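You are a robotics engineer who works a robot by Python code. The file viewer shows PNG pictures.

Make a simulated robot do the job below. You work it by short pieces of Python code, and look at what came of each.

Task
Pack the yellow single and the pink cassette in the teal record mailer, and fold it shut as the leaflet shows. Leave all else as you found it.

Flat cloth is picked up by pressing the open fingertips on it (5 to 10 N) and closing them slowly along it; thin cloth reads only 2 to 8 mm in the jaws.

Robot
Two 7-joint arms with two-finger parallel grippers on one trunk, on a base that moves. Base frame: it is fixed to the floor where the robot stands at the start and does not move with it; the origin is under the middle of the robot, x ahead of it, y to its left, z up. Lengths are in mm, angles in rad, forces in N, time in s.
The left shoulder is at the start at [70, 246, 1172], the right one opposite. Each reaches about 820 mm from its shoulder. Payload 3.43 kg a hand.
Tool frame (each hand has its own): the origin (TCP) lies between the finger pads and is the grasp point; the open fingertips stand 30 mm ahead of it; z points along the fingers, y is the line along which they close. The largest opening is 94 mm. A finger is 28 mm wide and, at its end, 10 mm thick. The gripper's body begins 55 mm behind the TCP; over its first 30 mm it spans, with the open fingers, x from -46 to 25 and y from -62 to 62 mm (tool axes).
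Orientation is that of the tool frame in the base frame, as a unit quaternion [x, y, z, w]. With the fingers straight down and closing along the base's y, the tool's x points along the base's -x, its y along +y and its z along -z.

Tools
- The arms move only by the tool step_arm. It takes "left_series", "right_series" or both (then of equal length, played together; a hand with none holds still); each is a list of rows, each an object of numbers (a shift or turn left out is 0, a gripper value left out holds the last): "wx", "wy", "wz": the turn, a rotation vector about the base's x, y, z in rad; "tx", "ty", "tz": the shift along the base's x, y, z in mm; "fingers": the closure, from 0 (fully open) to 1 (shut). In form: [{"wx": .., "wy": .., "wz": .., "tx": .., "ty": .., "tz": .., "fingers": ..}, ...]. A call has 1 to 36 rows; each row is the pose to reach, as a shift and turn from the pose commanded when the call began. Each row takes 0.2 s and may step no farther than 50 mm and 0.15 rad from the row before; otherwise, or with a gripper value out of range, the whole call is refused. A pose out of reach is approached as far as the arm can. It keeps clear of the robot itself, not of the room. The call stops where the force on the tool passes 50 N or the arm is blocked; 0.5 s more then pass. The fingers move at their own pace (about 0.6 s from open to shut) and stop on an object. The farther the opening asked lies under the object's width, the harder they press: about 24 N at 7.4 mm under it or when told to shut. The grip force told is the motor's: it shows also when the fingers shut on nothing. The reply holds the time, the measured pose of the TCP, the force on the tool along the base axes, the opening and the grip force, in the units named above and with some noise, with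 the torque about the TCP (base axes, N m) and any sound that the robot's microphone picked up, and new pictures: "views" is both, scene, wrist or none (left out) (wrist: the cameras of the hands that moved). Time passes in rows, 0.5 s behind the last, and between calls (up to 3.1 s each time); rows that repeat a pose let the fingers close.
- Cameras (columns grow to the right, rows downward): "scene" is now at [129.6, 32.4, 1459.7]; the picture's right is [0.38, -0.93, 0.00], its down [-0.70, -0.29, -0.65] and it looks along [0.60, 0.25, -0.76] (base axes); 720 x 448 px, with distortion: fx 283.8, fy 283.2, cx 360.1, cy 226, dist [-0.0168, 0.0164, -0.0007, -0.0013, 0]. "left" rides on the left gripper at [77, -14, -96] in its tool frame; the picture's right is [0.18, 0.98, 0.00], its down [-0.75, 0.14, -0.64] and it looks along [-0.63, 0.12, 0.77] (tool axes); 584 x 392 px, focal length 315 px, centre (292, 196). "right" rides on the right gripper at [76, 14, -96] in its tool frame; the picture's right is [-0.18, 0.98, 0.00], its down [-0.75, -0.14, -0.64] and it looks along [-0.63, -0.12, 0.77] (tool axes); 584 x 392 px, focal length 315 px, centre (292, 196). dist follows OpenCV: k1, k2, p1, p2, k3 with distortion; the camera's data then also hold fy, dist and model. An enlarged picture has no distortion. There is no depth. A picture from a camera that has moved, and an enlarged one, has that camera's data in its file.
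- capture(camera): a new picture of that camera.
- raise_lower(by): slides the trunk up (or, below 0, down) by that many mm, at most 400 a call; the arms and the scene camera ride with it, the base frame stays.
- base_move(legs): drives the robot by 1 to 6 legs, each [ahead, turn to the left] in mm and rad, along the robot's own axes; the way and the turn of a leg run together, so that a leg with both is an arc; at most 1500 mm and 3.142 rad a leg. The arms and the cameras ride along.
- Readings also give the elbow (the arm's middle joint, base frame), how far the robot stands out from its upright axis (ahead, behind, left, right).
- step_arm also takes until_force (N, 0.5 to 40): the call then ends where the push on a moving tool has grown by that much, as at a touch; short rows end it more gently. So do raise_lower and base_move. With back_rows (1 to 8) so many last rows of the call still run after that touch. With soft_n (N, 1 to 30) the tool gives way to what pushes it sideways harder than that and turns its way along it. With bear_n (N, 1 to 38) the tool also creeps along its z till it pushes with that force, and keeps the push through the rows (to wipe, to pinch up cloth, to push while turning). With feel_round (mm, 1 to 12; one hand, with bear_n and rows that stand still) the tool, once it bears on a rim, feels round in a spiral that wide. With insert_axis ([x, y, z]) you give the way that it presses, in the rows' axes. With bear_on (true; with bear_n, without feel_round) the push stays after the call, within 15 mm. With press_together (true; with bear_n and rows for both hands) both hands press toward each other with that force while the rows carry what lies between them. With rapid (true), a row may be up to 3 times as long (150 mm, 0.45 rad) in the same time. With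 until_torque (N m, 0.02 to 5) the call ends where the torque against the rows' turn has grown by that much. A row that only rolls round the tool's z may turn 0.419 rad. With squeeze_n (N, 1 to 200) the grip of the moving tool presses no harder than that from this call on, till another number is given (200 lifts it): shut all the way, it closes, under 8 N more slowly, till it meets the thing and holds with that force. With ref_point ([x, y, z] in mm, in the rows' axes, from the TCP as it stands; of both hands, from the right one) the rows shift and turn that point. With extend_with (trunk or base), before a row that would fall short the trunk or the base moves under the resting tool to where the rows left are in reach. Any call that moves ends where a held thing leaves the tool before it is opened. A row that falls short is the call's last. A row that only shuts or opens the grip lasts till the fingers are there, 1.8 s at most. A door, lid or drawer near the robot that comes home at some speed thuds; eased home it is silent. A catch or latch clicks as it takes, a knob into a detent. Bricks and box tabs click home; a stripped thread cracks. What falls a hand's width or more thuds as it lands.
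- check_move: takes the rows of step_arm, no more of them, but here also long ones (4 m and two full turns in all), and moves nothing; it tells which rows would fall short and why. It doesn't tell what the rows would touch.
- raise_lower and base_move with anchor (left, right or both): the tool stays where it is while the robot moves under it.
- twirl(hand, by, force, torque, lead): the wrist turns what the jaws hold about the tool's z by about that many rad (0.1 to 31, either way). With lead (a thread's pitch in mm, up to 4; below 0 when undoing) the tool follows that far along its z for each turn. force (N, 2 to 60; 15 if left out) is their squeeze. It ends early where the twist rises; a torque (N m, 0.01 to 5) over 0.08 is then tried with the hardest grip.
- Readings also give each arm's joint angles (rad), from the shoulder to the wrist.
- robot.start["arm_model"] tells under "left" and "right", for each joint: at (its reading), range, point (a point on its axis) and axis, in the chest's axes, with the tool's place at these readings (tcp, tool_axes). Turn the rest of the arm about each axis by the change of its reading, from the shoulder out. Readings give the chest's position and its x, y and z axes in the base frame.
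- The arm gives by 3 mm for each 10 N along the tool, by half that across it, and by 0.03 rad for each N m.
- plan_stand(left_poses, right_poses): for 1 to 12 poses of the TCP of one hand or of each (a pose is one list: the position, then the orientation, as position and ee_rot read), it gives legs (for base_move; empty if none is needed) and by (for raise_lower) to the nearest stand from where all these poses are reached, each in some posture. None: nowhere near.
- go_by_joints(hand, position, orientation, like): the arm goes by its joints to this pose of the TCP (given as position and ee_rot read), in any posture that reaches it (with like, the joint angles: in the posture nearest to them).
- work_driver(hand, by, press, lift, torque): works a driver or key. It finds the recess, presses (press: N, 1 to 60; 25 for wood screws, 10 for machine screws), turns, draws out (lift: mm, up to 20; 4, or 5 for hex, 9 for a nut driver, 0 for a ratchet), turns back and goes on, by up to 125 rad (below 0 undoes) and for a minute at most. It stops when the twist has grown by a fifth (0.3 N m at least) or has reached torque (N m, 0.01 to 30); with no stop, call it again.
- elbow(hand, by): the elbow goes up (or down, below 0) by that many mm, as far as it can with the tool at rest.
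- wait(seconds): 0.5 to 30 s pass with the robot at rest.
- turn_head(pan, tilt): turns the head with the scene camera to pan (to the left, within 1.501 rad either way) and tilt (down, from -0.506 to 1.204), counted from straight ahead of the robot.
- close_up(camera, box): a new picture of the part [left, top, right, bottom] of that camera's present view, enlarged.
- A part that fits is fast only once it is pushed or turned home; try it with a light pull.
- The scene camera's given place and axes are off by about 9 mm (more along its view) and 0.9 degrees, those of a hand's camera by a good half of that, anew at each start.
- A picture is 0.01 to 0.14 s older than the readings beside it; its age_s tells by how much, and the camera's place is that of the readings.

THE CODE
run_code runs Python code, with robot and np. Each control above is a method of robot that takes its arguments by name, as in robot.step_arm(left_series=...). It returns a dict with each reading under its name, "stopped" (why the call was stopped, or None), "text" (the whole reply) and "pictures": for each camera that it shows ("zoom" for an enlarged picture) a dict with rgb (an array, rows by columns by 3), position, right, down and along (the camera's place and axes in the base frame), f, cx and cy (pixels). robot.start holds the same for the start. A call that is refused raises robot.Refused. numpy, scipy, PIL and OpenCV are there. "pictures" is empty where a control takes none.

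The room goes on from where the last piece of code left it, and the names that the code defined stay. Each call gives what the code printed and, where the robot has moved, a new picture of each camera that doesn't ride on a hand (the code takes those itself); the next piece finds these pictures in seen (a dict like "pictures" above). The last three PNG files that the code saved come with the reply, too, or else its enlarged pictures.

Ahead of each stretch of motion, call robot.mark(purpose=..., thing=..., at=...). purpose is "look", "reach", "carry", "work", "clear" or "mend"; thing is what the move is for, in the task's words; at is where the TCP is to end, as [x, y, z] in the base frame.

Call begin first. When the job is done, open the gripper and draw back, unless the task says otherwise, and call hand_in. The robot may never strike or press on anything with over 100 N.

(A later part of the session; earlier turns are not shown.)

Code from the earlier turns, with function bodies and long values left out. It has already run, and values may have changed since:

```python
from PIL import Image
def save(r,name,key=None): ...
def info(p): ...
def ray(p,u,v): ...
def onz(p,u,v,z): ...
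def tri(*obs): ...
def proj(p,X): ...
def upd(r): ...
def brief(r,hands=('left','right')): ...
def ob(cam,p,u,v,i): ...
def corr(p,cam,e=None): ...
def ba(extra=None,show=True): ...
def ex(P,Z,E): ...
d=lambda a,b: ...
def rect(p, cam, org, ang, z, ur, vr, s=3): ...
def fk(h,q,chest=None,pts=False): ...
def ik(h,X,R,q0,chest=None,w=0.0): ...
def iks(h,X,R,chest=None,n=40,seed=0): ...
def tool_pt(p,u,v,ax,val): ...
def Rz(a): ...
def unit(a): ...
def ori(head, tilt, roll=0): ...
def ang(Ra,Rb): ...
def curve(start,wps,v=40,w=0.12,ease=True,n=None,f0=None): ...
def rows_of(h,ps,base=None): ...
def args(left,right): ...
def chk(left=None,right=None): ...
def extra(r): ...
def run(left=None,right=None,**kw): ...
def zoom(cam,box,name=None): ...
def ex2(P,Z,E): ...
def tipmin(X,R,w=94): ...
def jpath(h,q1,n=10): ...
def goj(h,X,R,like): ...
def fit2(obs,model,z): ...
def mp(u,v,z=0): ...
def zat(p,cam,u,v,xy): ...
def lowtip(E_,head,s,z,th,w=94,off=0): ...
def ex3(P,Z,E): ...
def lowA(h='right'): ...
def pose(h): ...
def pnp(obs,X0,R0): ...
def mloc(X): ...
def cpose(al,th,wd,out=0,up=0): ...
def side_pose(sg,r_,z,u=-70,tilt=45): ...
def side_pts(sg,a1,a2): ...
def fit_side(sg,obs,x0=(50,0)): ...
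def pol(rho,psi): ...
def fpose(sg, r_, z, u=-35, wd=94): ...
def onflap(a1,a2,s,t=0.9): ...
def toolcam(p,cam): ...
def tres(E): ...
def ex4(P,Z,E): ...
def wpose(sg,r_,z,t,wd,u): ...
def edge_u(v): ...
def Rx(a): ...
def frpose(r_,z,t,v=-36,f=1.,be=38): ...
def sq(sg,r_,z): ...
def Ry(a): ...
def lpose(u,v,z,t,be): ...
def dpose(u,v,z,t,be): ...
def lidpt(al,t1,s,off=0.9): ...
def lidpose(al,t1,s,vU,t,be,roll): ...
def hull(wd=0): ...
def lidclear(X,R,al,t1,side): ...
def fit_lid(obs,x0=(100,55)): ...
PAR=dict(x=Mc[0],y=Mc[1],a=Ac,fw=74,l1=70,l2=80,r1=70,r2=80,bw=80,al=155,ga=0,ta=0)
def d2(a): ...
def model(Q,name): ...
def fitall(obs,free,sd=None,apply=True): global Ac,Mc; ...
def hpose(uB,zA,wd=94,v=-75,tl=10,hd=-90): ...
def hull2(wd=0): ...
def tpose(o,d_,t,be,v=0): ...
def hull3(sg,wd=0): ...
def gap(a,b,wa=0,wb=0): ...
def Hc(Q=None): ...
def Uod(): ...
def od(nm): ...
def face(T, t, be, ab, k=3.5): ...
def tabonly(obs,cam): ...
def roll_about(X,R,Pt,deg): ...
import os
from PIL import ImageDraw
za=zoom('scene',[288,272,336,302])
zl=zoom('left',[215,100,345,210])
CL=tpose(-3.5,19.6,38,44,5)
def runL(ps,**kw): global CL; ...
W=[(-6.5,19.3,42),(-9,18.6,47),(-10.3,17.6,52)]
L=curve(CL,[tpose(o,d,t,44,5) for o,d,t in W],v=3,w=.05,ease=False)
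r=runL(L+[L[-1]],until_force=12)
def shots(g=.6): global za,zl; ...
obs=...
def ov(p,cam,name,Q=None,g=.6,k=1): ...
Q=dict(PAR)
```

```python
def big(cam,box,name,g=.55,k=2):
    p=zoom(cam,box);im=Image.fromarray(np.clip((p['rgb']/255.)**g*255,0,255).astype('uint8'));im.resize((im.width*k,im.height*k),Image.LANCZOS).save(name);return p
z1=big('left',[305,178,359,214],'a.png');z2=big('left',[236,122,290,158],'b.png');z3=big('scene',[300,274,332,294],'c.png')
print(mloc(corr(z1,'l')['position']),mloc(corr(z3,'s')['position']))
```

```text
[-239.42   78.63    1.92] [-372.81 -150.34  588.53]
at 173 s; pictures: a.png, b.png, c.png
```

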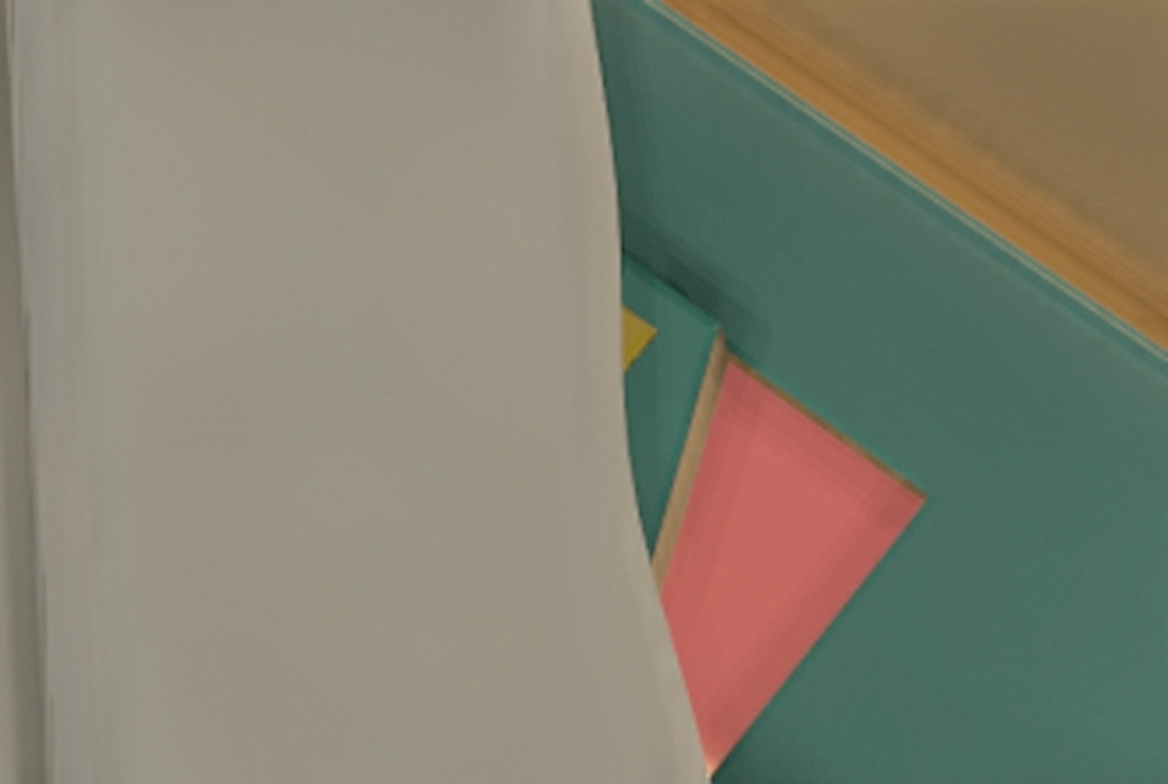

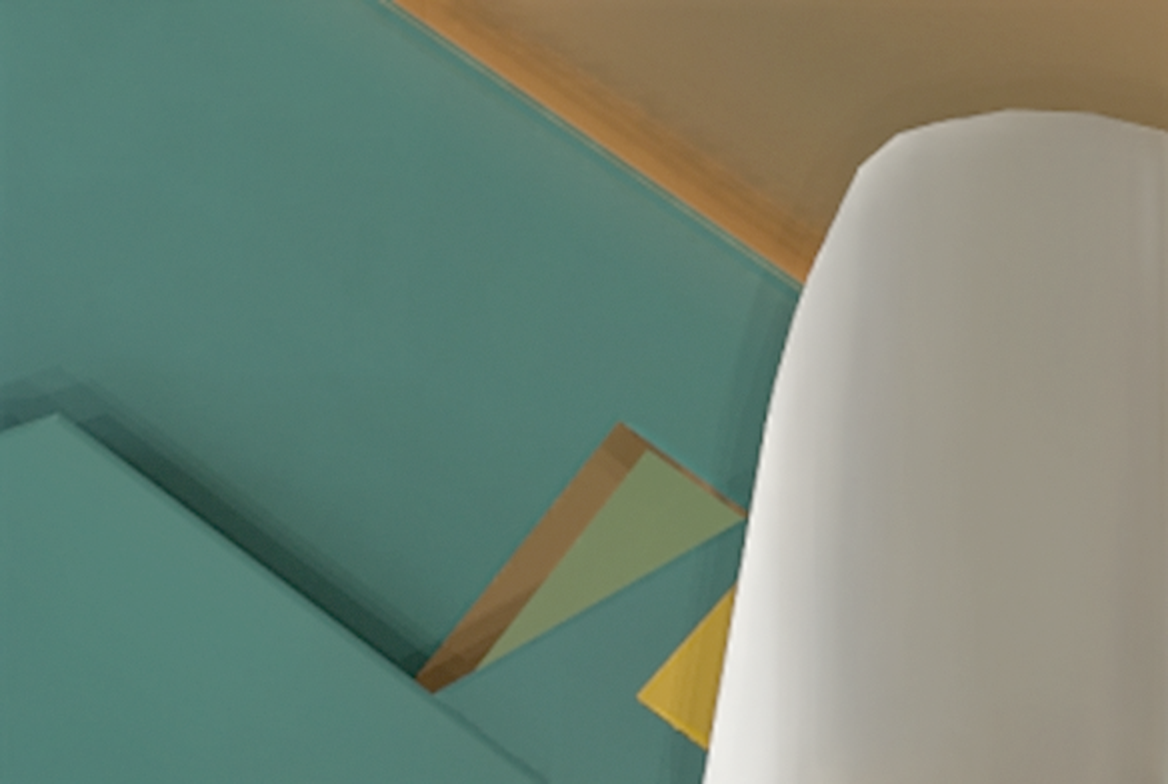

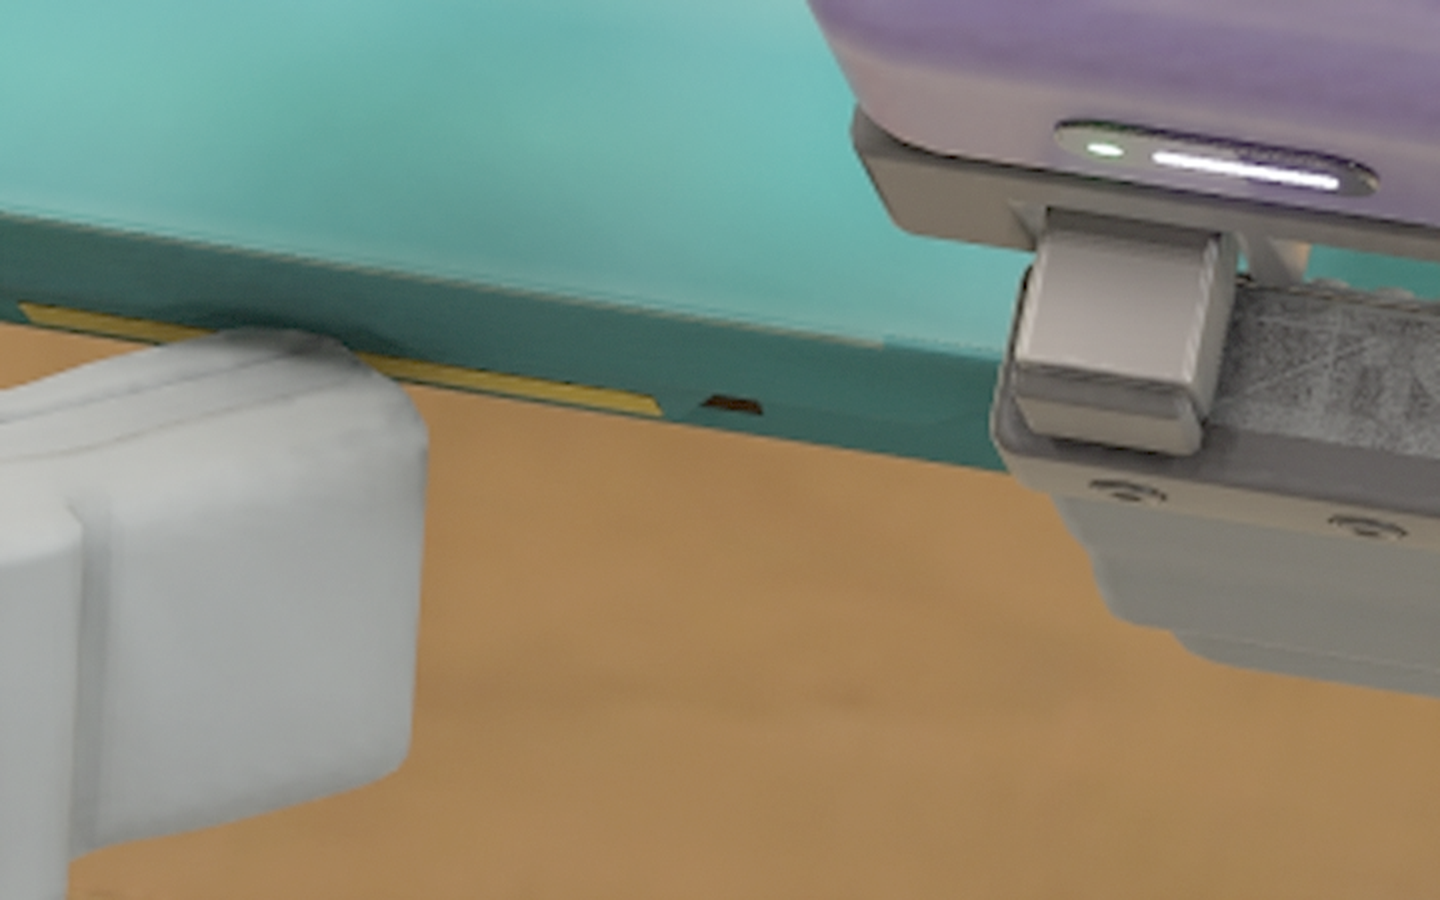

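```python
W=[(-10.4,16,52),(-10.5,14.5,52)]
L=[tpose(o,d,t,44,5) for o,d,t in W]
robot.mark(purpose='work',thing="mailer's tongue",at=L[-1][0].round().tolist())
r=runL(L+[L[-1]])
shots();z1=big('left',[295,168,367,216],'c.png')
```

```text
t 173.5 stopped None
left [413.3, 179.7, 897.3] [0.177, 0.834, -0.343, 0.394] F [-9.2, 3.1, -7.2] T [0.17, 0.28, -0.04] w 0.0 g 18.4 
   q [1.552, 1.182, 0.918, 2.258, -0.887, 0.066, -0.654] elb [132.8, 542.4, 1155.0]
  >> left joints allow a turn about the tool's z of: [2.967, -6.109]
U [-7.9 18.9  5.5] right F [6.1, -2.6, 27.0]
at 174 s; pictures: scene, a.png, b.png, c.png
```

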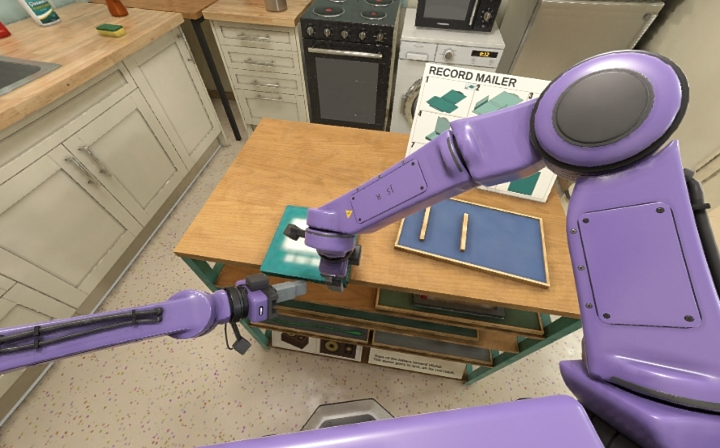

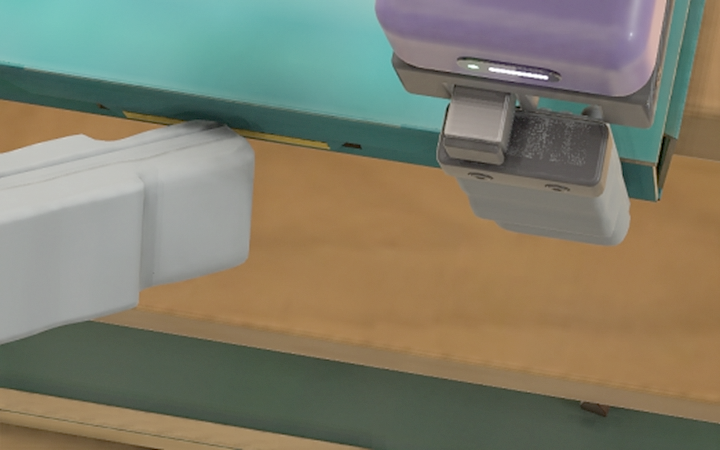

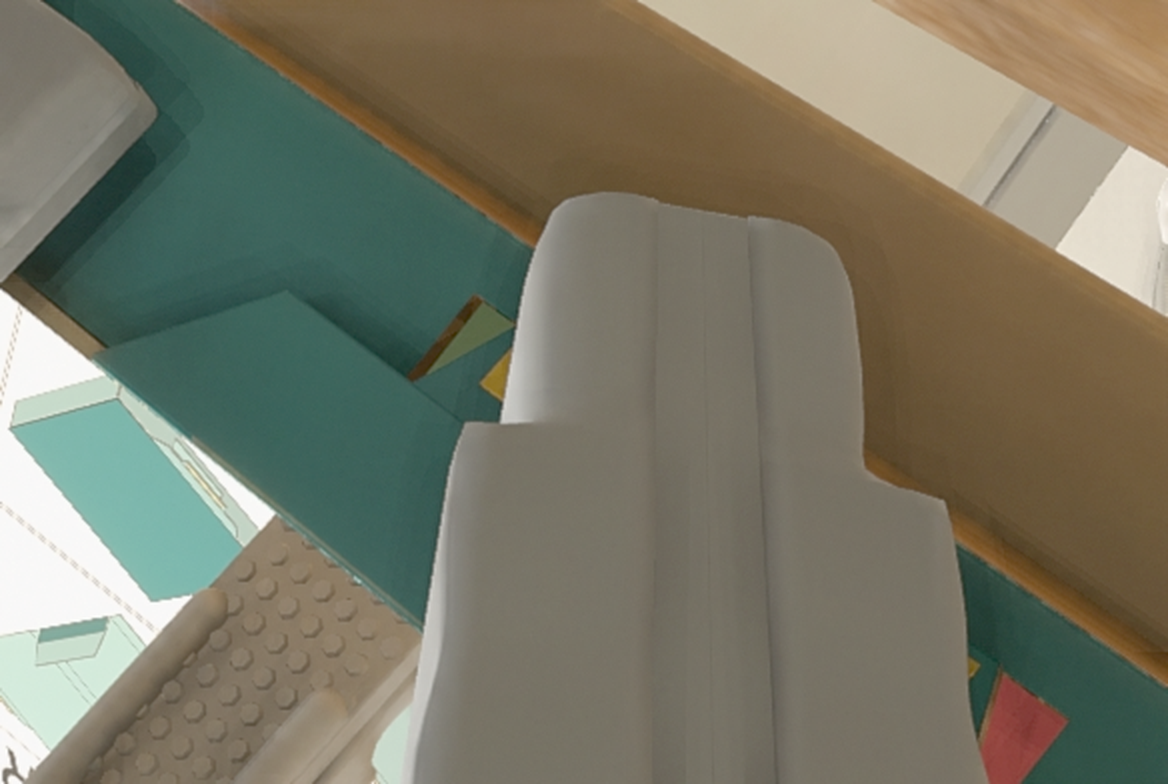

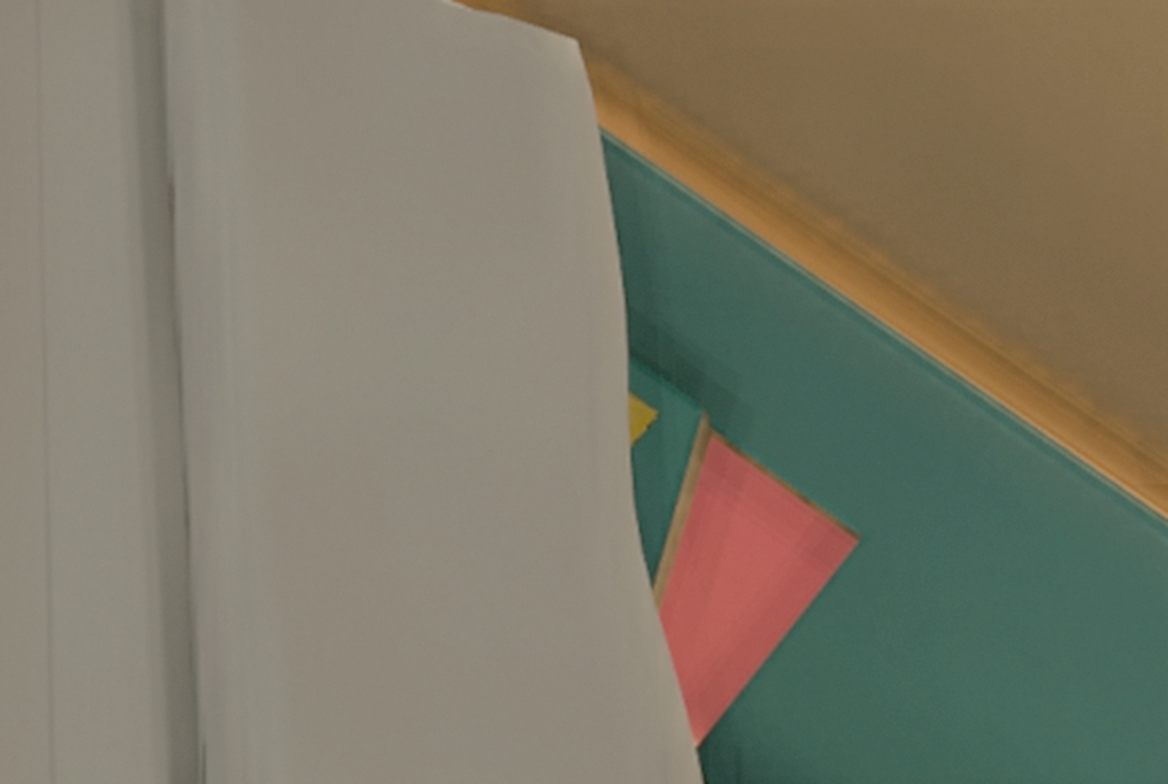

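```python
W=[(-7,18,51),(-3,19.5,49),(1.5,19.8,47)]
L=[tpose(o,d,t,44,5) for o,d,t in W]
robot.mark(purpose='mend',thing="mailer's tongue",at=L[-1][0].round().tolist())
r=runL(L+[L[-1]]*2)
shots();z1=big('left',[295,168,367,216],'c.png')
```

```text
t 174.7 stopped None
left [406.7, 181.8, 898.7] [0.164, 0.847, -0.351, 0.364] F [0.5, -0.7, 0.7] T [0.03, -0.01, 0.02] w 0.0 g 18.9 
   q [1.696, 1.161, 0.782, 2.283, -0.815, 0.051, -0.621] elb [140.4, 540.9, 1169.3]
  >> left joints allow a turn about the tool's z of: [2.967, -5.934]
U [-0.1 19.1  5.8] right F [3.1, -0.8, 28.9]
at 175 s; pictures: scene, a.png, b.png, c.png
```

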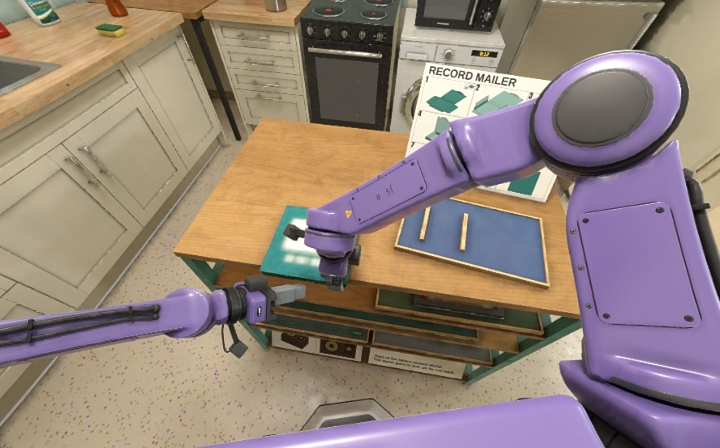

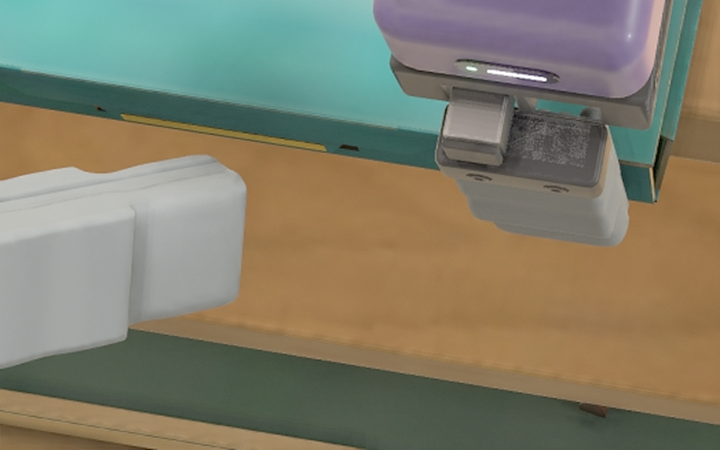

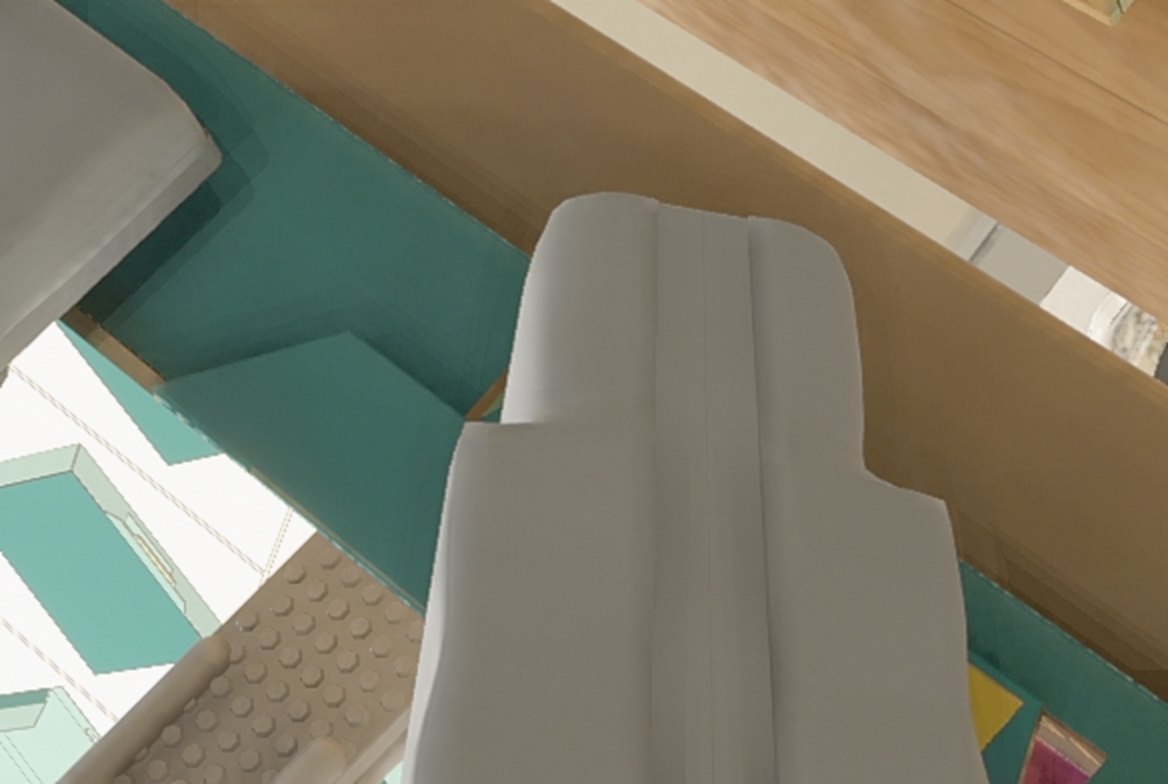

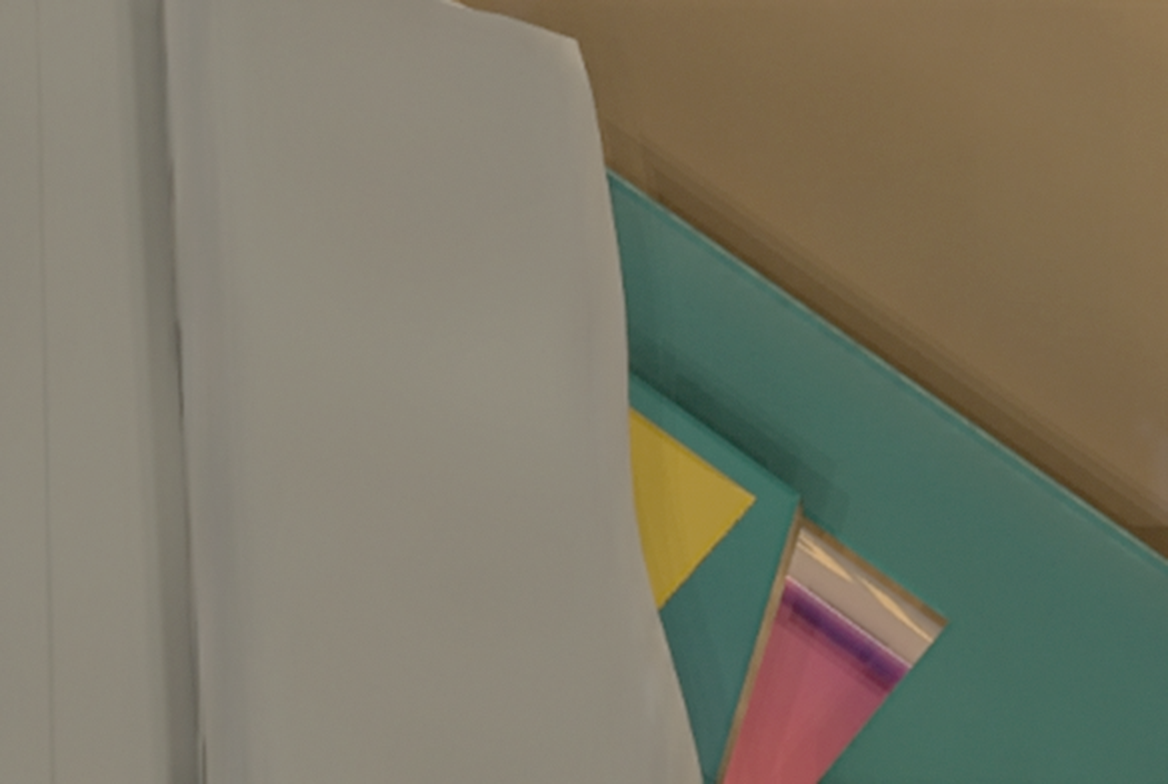

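```python
save(robot.capture(camera='left'),'c.png')
big('left',[170,130,270,220],'a.png',g=1.2)
big('scene',[400,60,570,210],'b.png',g=1.2)
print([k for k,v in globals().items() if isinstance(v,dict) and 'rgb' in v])
```

```text
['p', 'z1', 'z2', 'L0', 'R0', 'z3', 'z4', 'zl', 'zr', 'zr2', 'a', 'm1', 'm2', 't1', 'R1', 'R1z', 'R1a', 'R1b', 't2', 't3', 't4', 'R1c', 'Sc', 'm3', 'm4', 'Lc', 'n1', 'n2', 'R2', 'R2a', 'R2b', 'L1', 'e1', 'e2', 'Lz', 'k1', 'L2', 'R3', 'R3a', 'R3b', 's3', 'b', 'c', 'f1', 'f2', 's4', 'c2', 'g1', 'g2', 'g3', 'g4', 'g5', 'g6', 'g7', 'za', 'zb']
at 175 s; pictures: c.png, a.png, b.png
```

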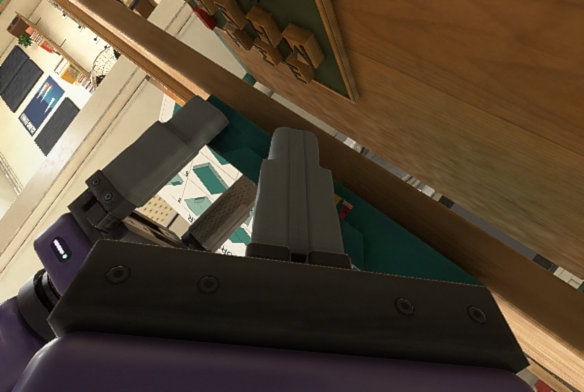

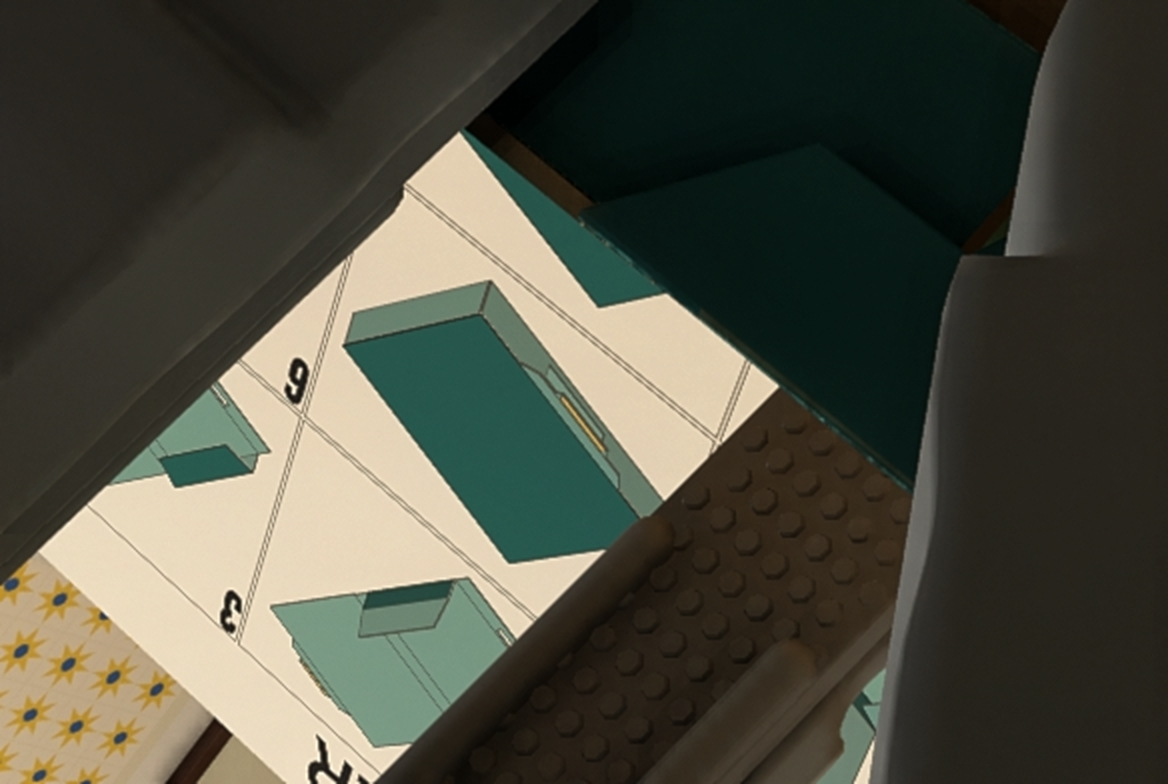

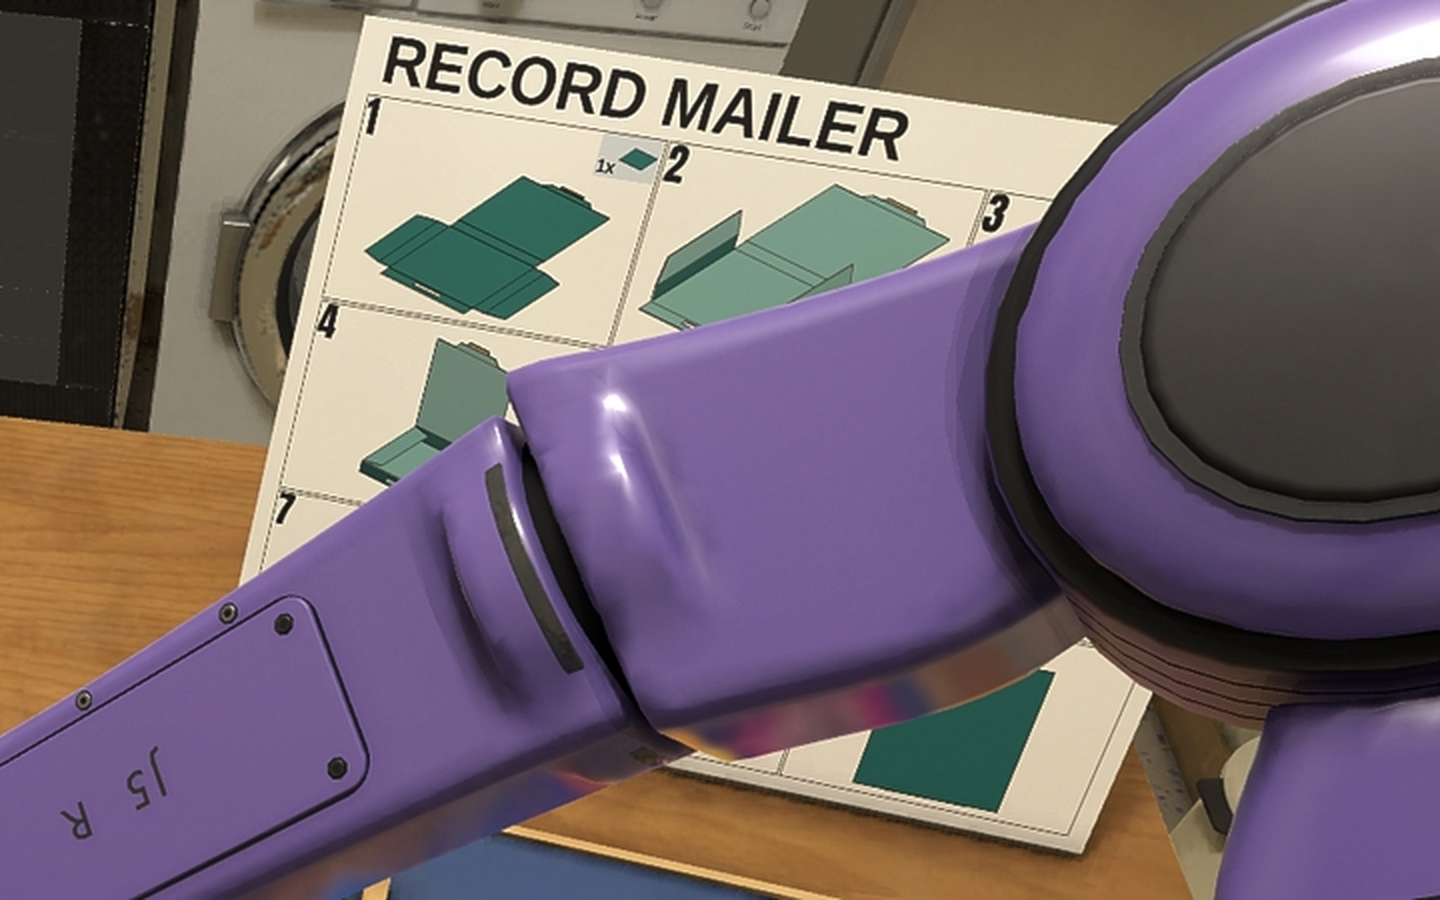

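```python
fs=sorted(os.listdir('pics'));print(len(fs),fs[:60])
```

```text
626 ['000_left.json', '000_left.png', '000_right.json', '000_right.png', '000_scene.json', '000_scene.png', '001_scene.json', '001_scene.png', '002_zoom.json', '002_zoom.png', '003_zoom.json', '003_zoom.png', '004_right.json', '004_right.png', '005_left.json', '005_left.png', '006_zoom.json', '006_zoom.png', '007_zoom.json', '007_zoom.png', '008_zoom.json', '008_zoom.png', '009_zoom.json', '009_zoom.png', '010_zoom.json', '010_zoom.png', '013_scene.json', '013_scene.png', '014_zoom.json', '014_zoom.png', '015_zoom.json', '015_zoom.png', '016_zoom.json', '016_zoom.png', '017_zoom.json', '017_zoom.png', '018_zoom.json', '018_zoom.png', '019_zoom.json', '019_zoom.png', '020_zoom.json', '020_zoom.png', '021_zoom.json', '021_zoom.png', '022_zoom.json', '022_zoom.png', '023_zoom.json', '023_zoom.png', '024_zoom.json', '024_zoom.png', '025_zoom.json', '025_zoom.png', '026_right.json', '026_right.png', '027_zoom.json', '027_zoom.png', '028_zoom.json', '028_zoom.png', '029_zoom.json', '029_zoom.png']
at 175 s; pictures: none, as the robot has not moved
```

```python
zs=[f for f in fs if f.endswith('zoom.png')][:24]
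sh=Image.new('RGB',(1440,1440))
for i,f in enumerate(zs):
    im=Image.open('pics/'+f).convert('RGB').resize((360,240));ImageDraw.Draw(im).text((5,5),f,fill='red');sh.paste(im,(360*(i%4),240*(i//4)))
sh.save('a.png')
```

```text
at 175 s; pictures: a.png
```

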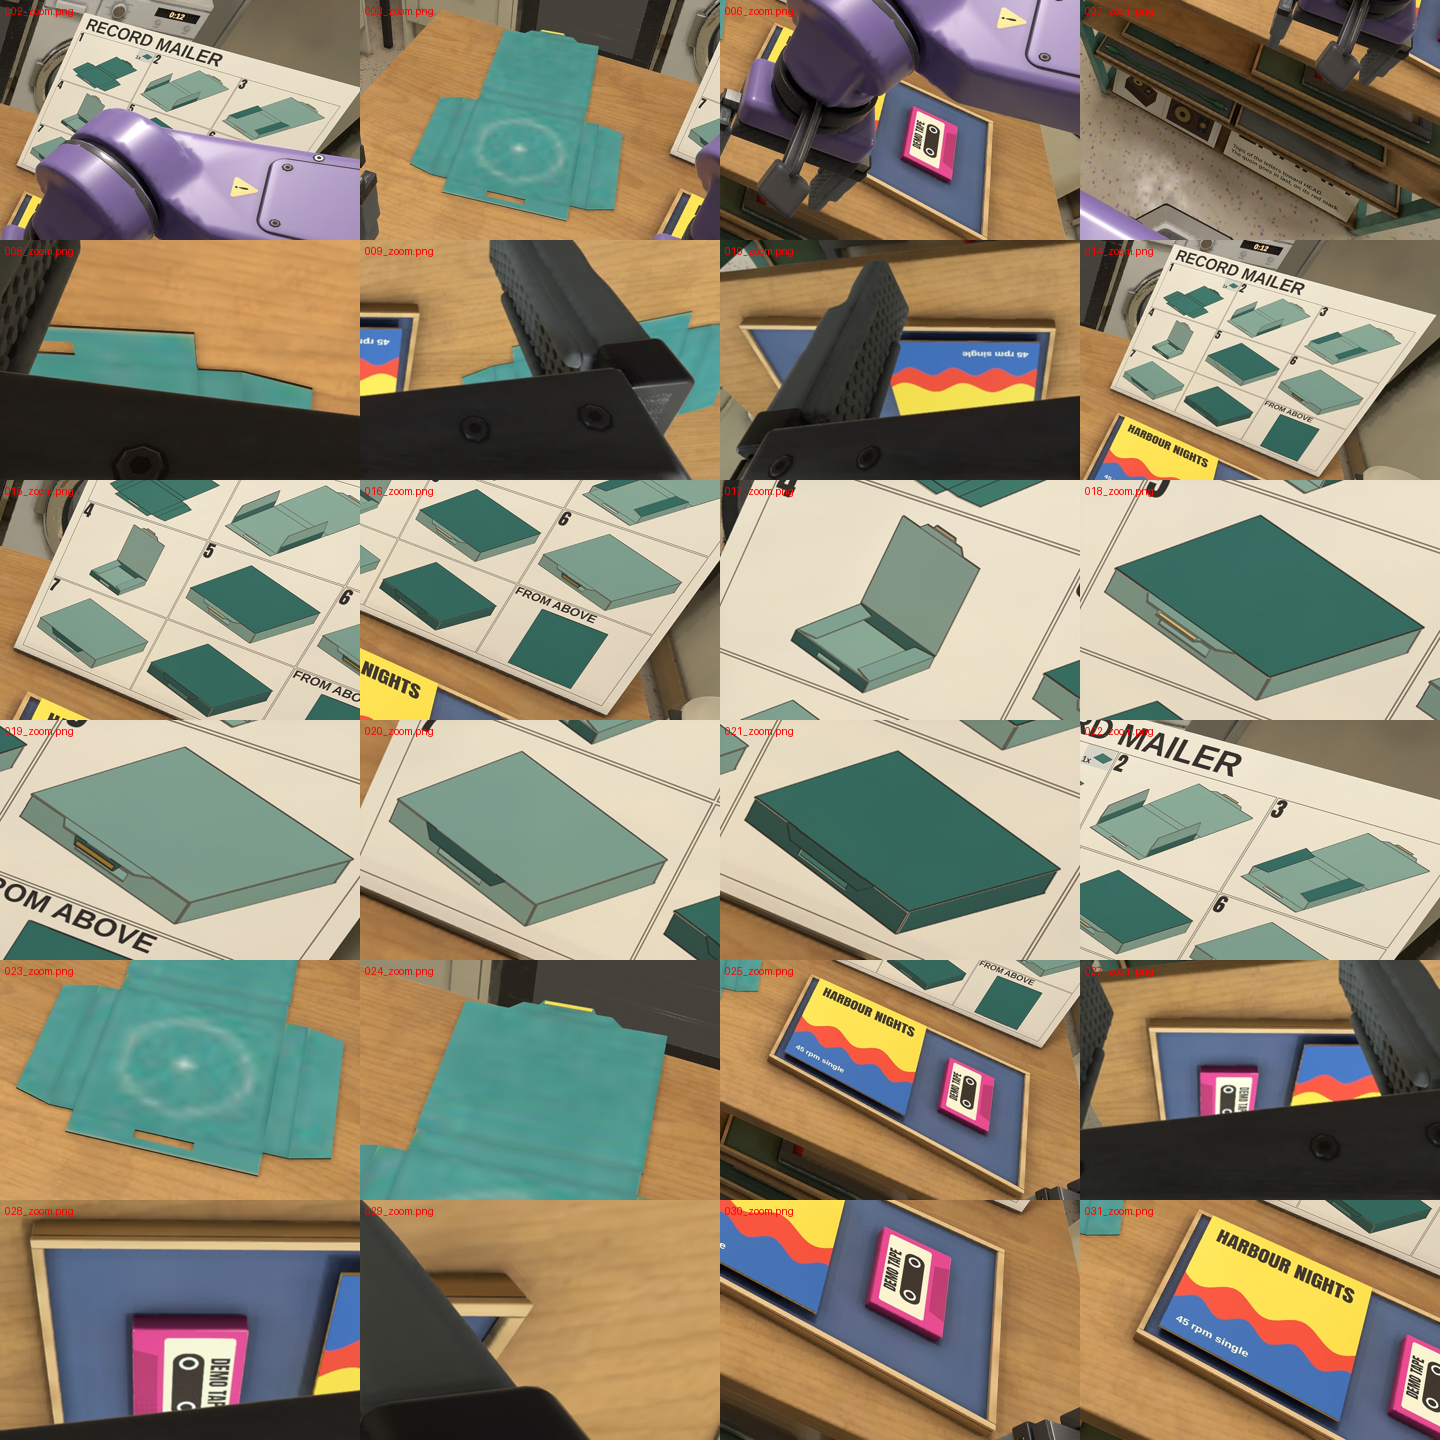

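```python
sh=Image.new('RGB',(1440,1200))
for i,(f,b) in enumerate([('018',(50,150,350,400)),('019',(50,120,350,370)),('020',(50,130,350,380)),('021',(50,130,350,380))]):
    im=Image.open('pics/%s_zoom.png'%f).convert('RGB').crop(b).resize((720,600),Image.LANCZOS);sh.paste(im,(720*(i%2),600*(i//2)))
sh.save('a.png')
```

```text
at 175 s; pictures: a.png
```

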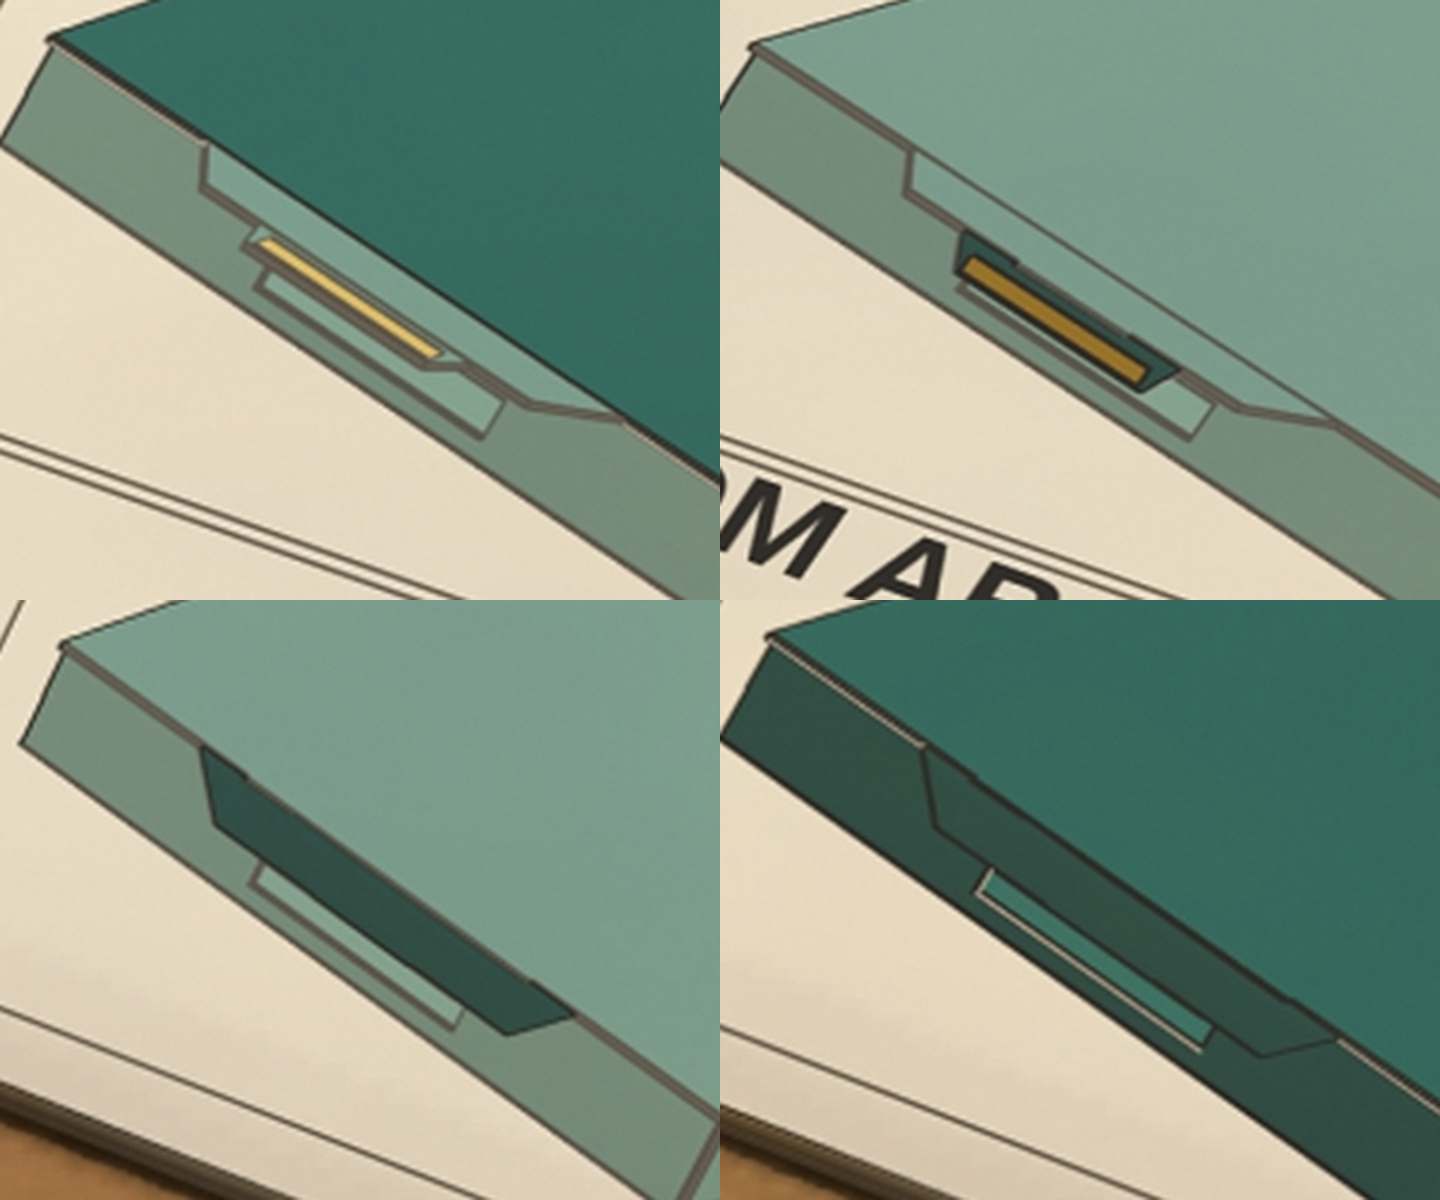

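```python
X,R=pose('right')
robot.mark(purpose='mend',thing="mailer's lid",at=(X+[0,0,1]).round().tolist())
r=upd(robot.step_arm(right_series=[dict(tz=z) for z in (1.5,3,4.5,6,6,6)]));brief(r);extra(r)
shots();z1=big('left',[295,168,367,216],'c.png')
```

```text
t 175.9 stopped None
left [407.8, 179.9, 897.9] [0.163, 0.848, -0.351, 0.363] F [0.8, -0.5, -0.5] T [-0.02, -0.03, 0.01] w 0.0 g 18.1 
   q [1.7, 1.161, 0.78, 2.283, -0.813, 0.051, -0.621] elb [137.5, 541.0, 1170.5]
right [469.2, 83.6, 928.1] [0.719, 0.687, 0.074, 0.076] F [4.9, 0.1, 16.8] T [-0.01, -0.85, -0.01] w 85.8 g 3.8 
   q [2.21, 0.082, 0.822, 1.918, 1.576, 0.991, -0.024] elb [404.1, -171.5, 1331.5]
  >> right joints allow a turn about the tool's z of: [3.142, -2.793]
at 176 s; pictures: scene, a.png, b.png, c.png
```

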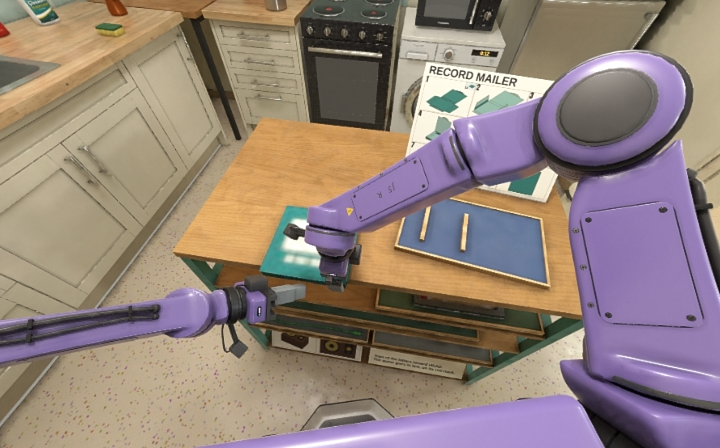

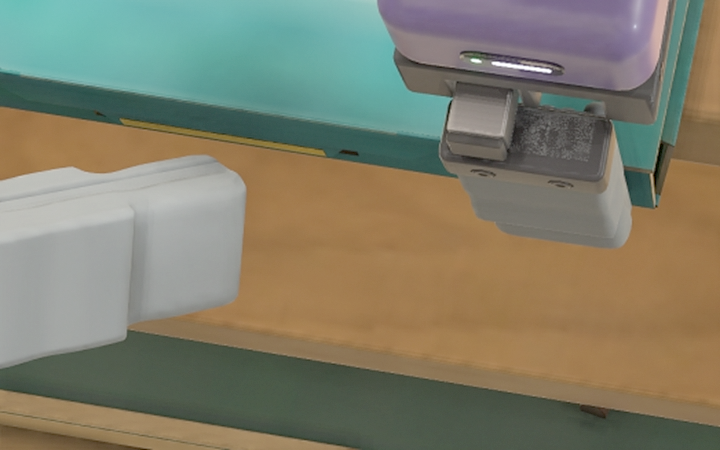

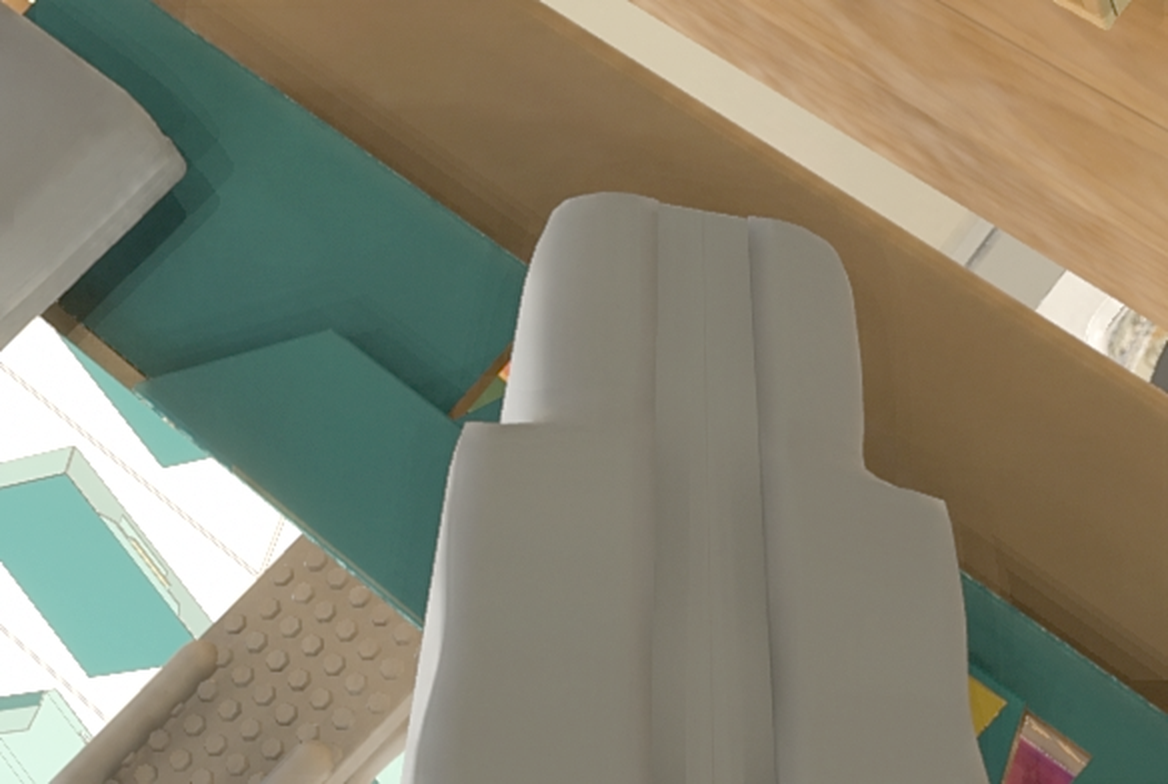

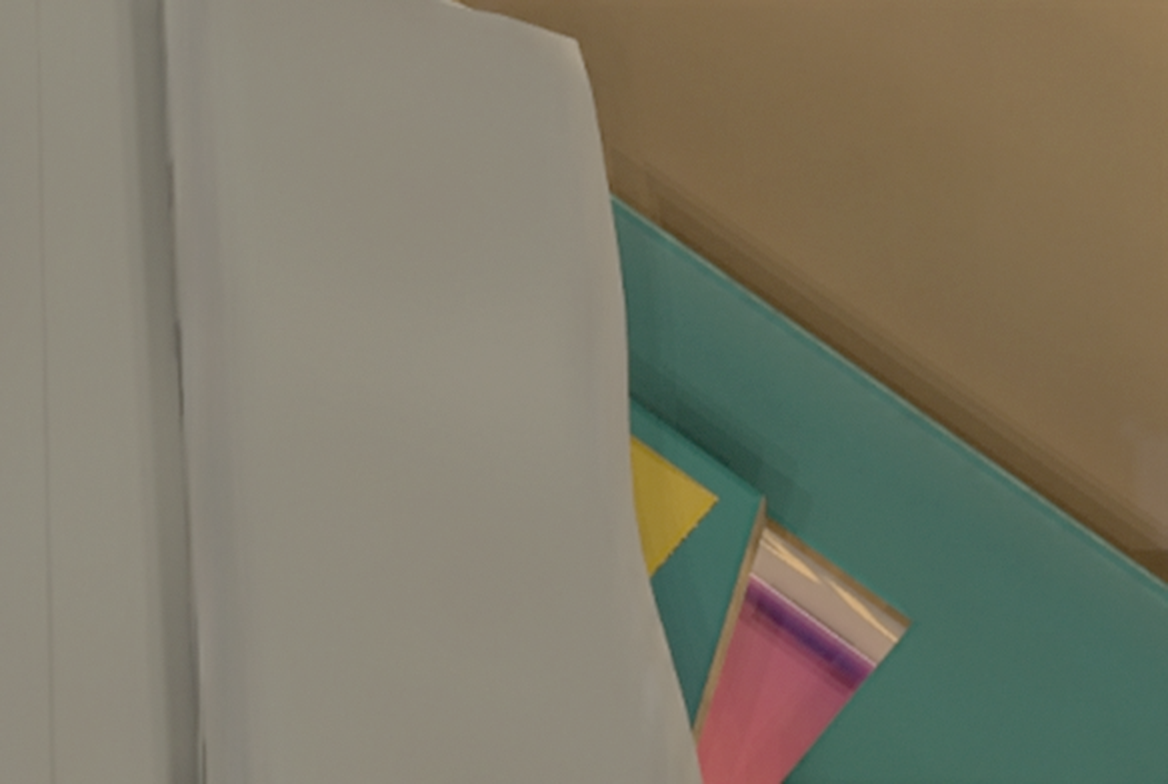

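```python
X,R=pose('right')
robot.mark(purpose='mend',thing="mailer's lid",at=(X+[0,0,3]).round().tolist())
r=upd(robot.step_arm(right_series=[dict(tz=z,tx=min(z,8)*.4) for z in (2,4,6,8,10,11,11,11)]));brief(r);extra(r)
shots();z1=big('left',[295,168,367,216],'c.png')
```

```text
t 177.6 stopped None
left [408.3, 180.0, 897.8] [0.163, 0.848, -0.351, 0.363] F [-0.1, -0.6, -0.1] T [-0.01, 0.0, 0.0] w 0.0 g 19.0 
   q [1.7, 1.161, 0.78, 2.283, -0.813, 0.051, -0.621] elb [137.7, 540.6, 1171.0]
right [471.6, 83.1, 932.5] [0.72, 0.689, 0.06, 0.065] F [0.2, 0.4, -0.1] T [-0.03, 0.02, 0.0] w 84.3 g 0.1 
   q [2.201, 0.105, 0.834, 1.901, 1.614, 1.016, -0.093] elb [408.5, -178.1, 1325.6]
  >> right joints allow a turn about the tool's z of: [3.142, -2.793]
at 178 s; pictures: scene, a.png, b.png, c.png
```

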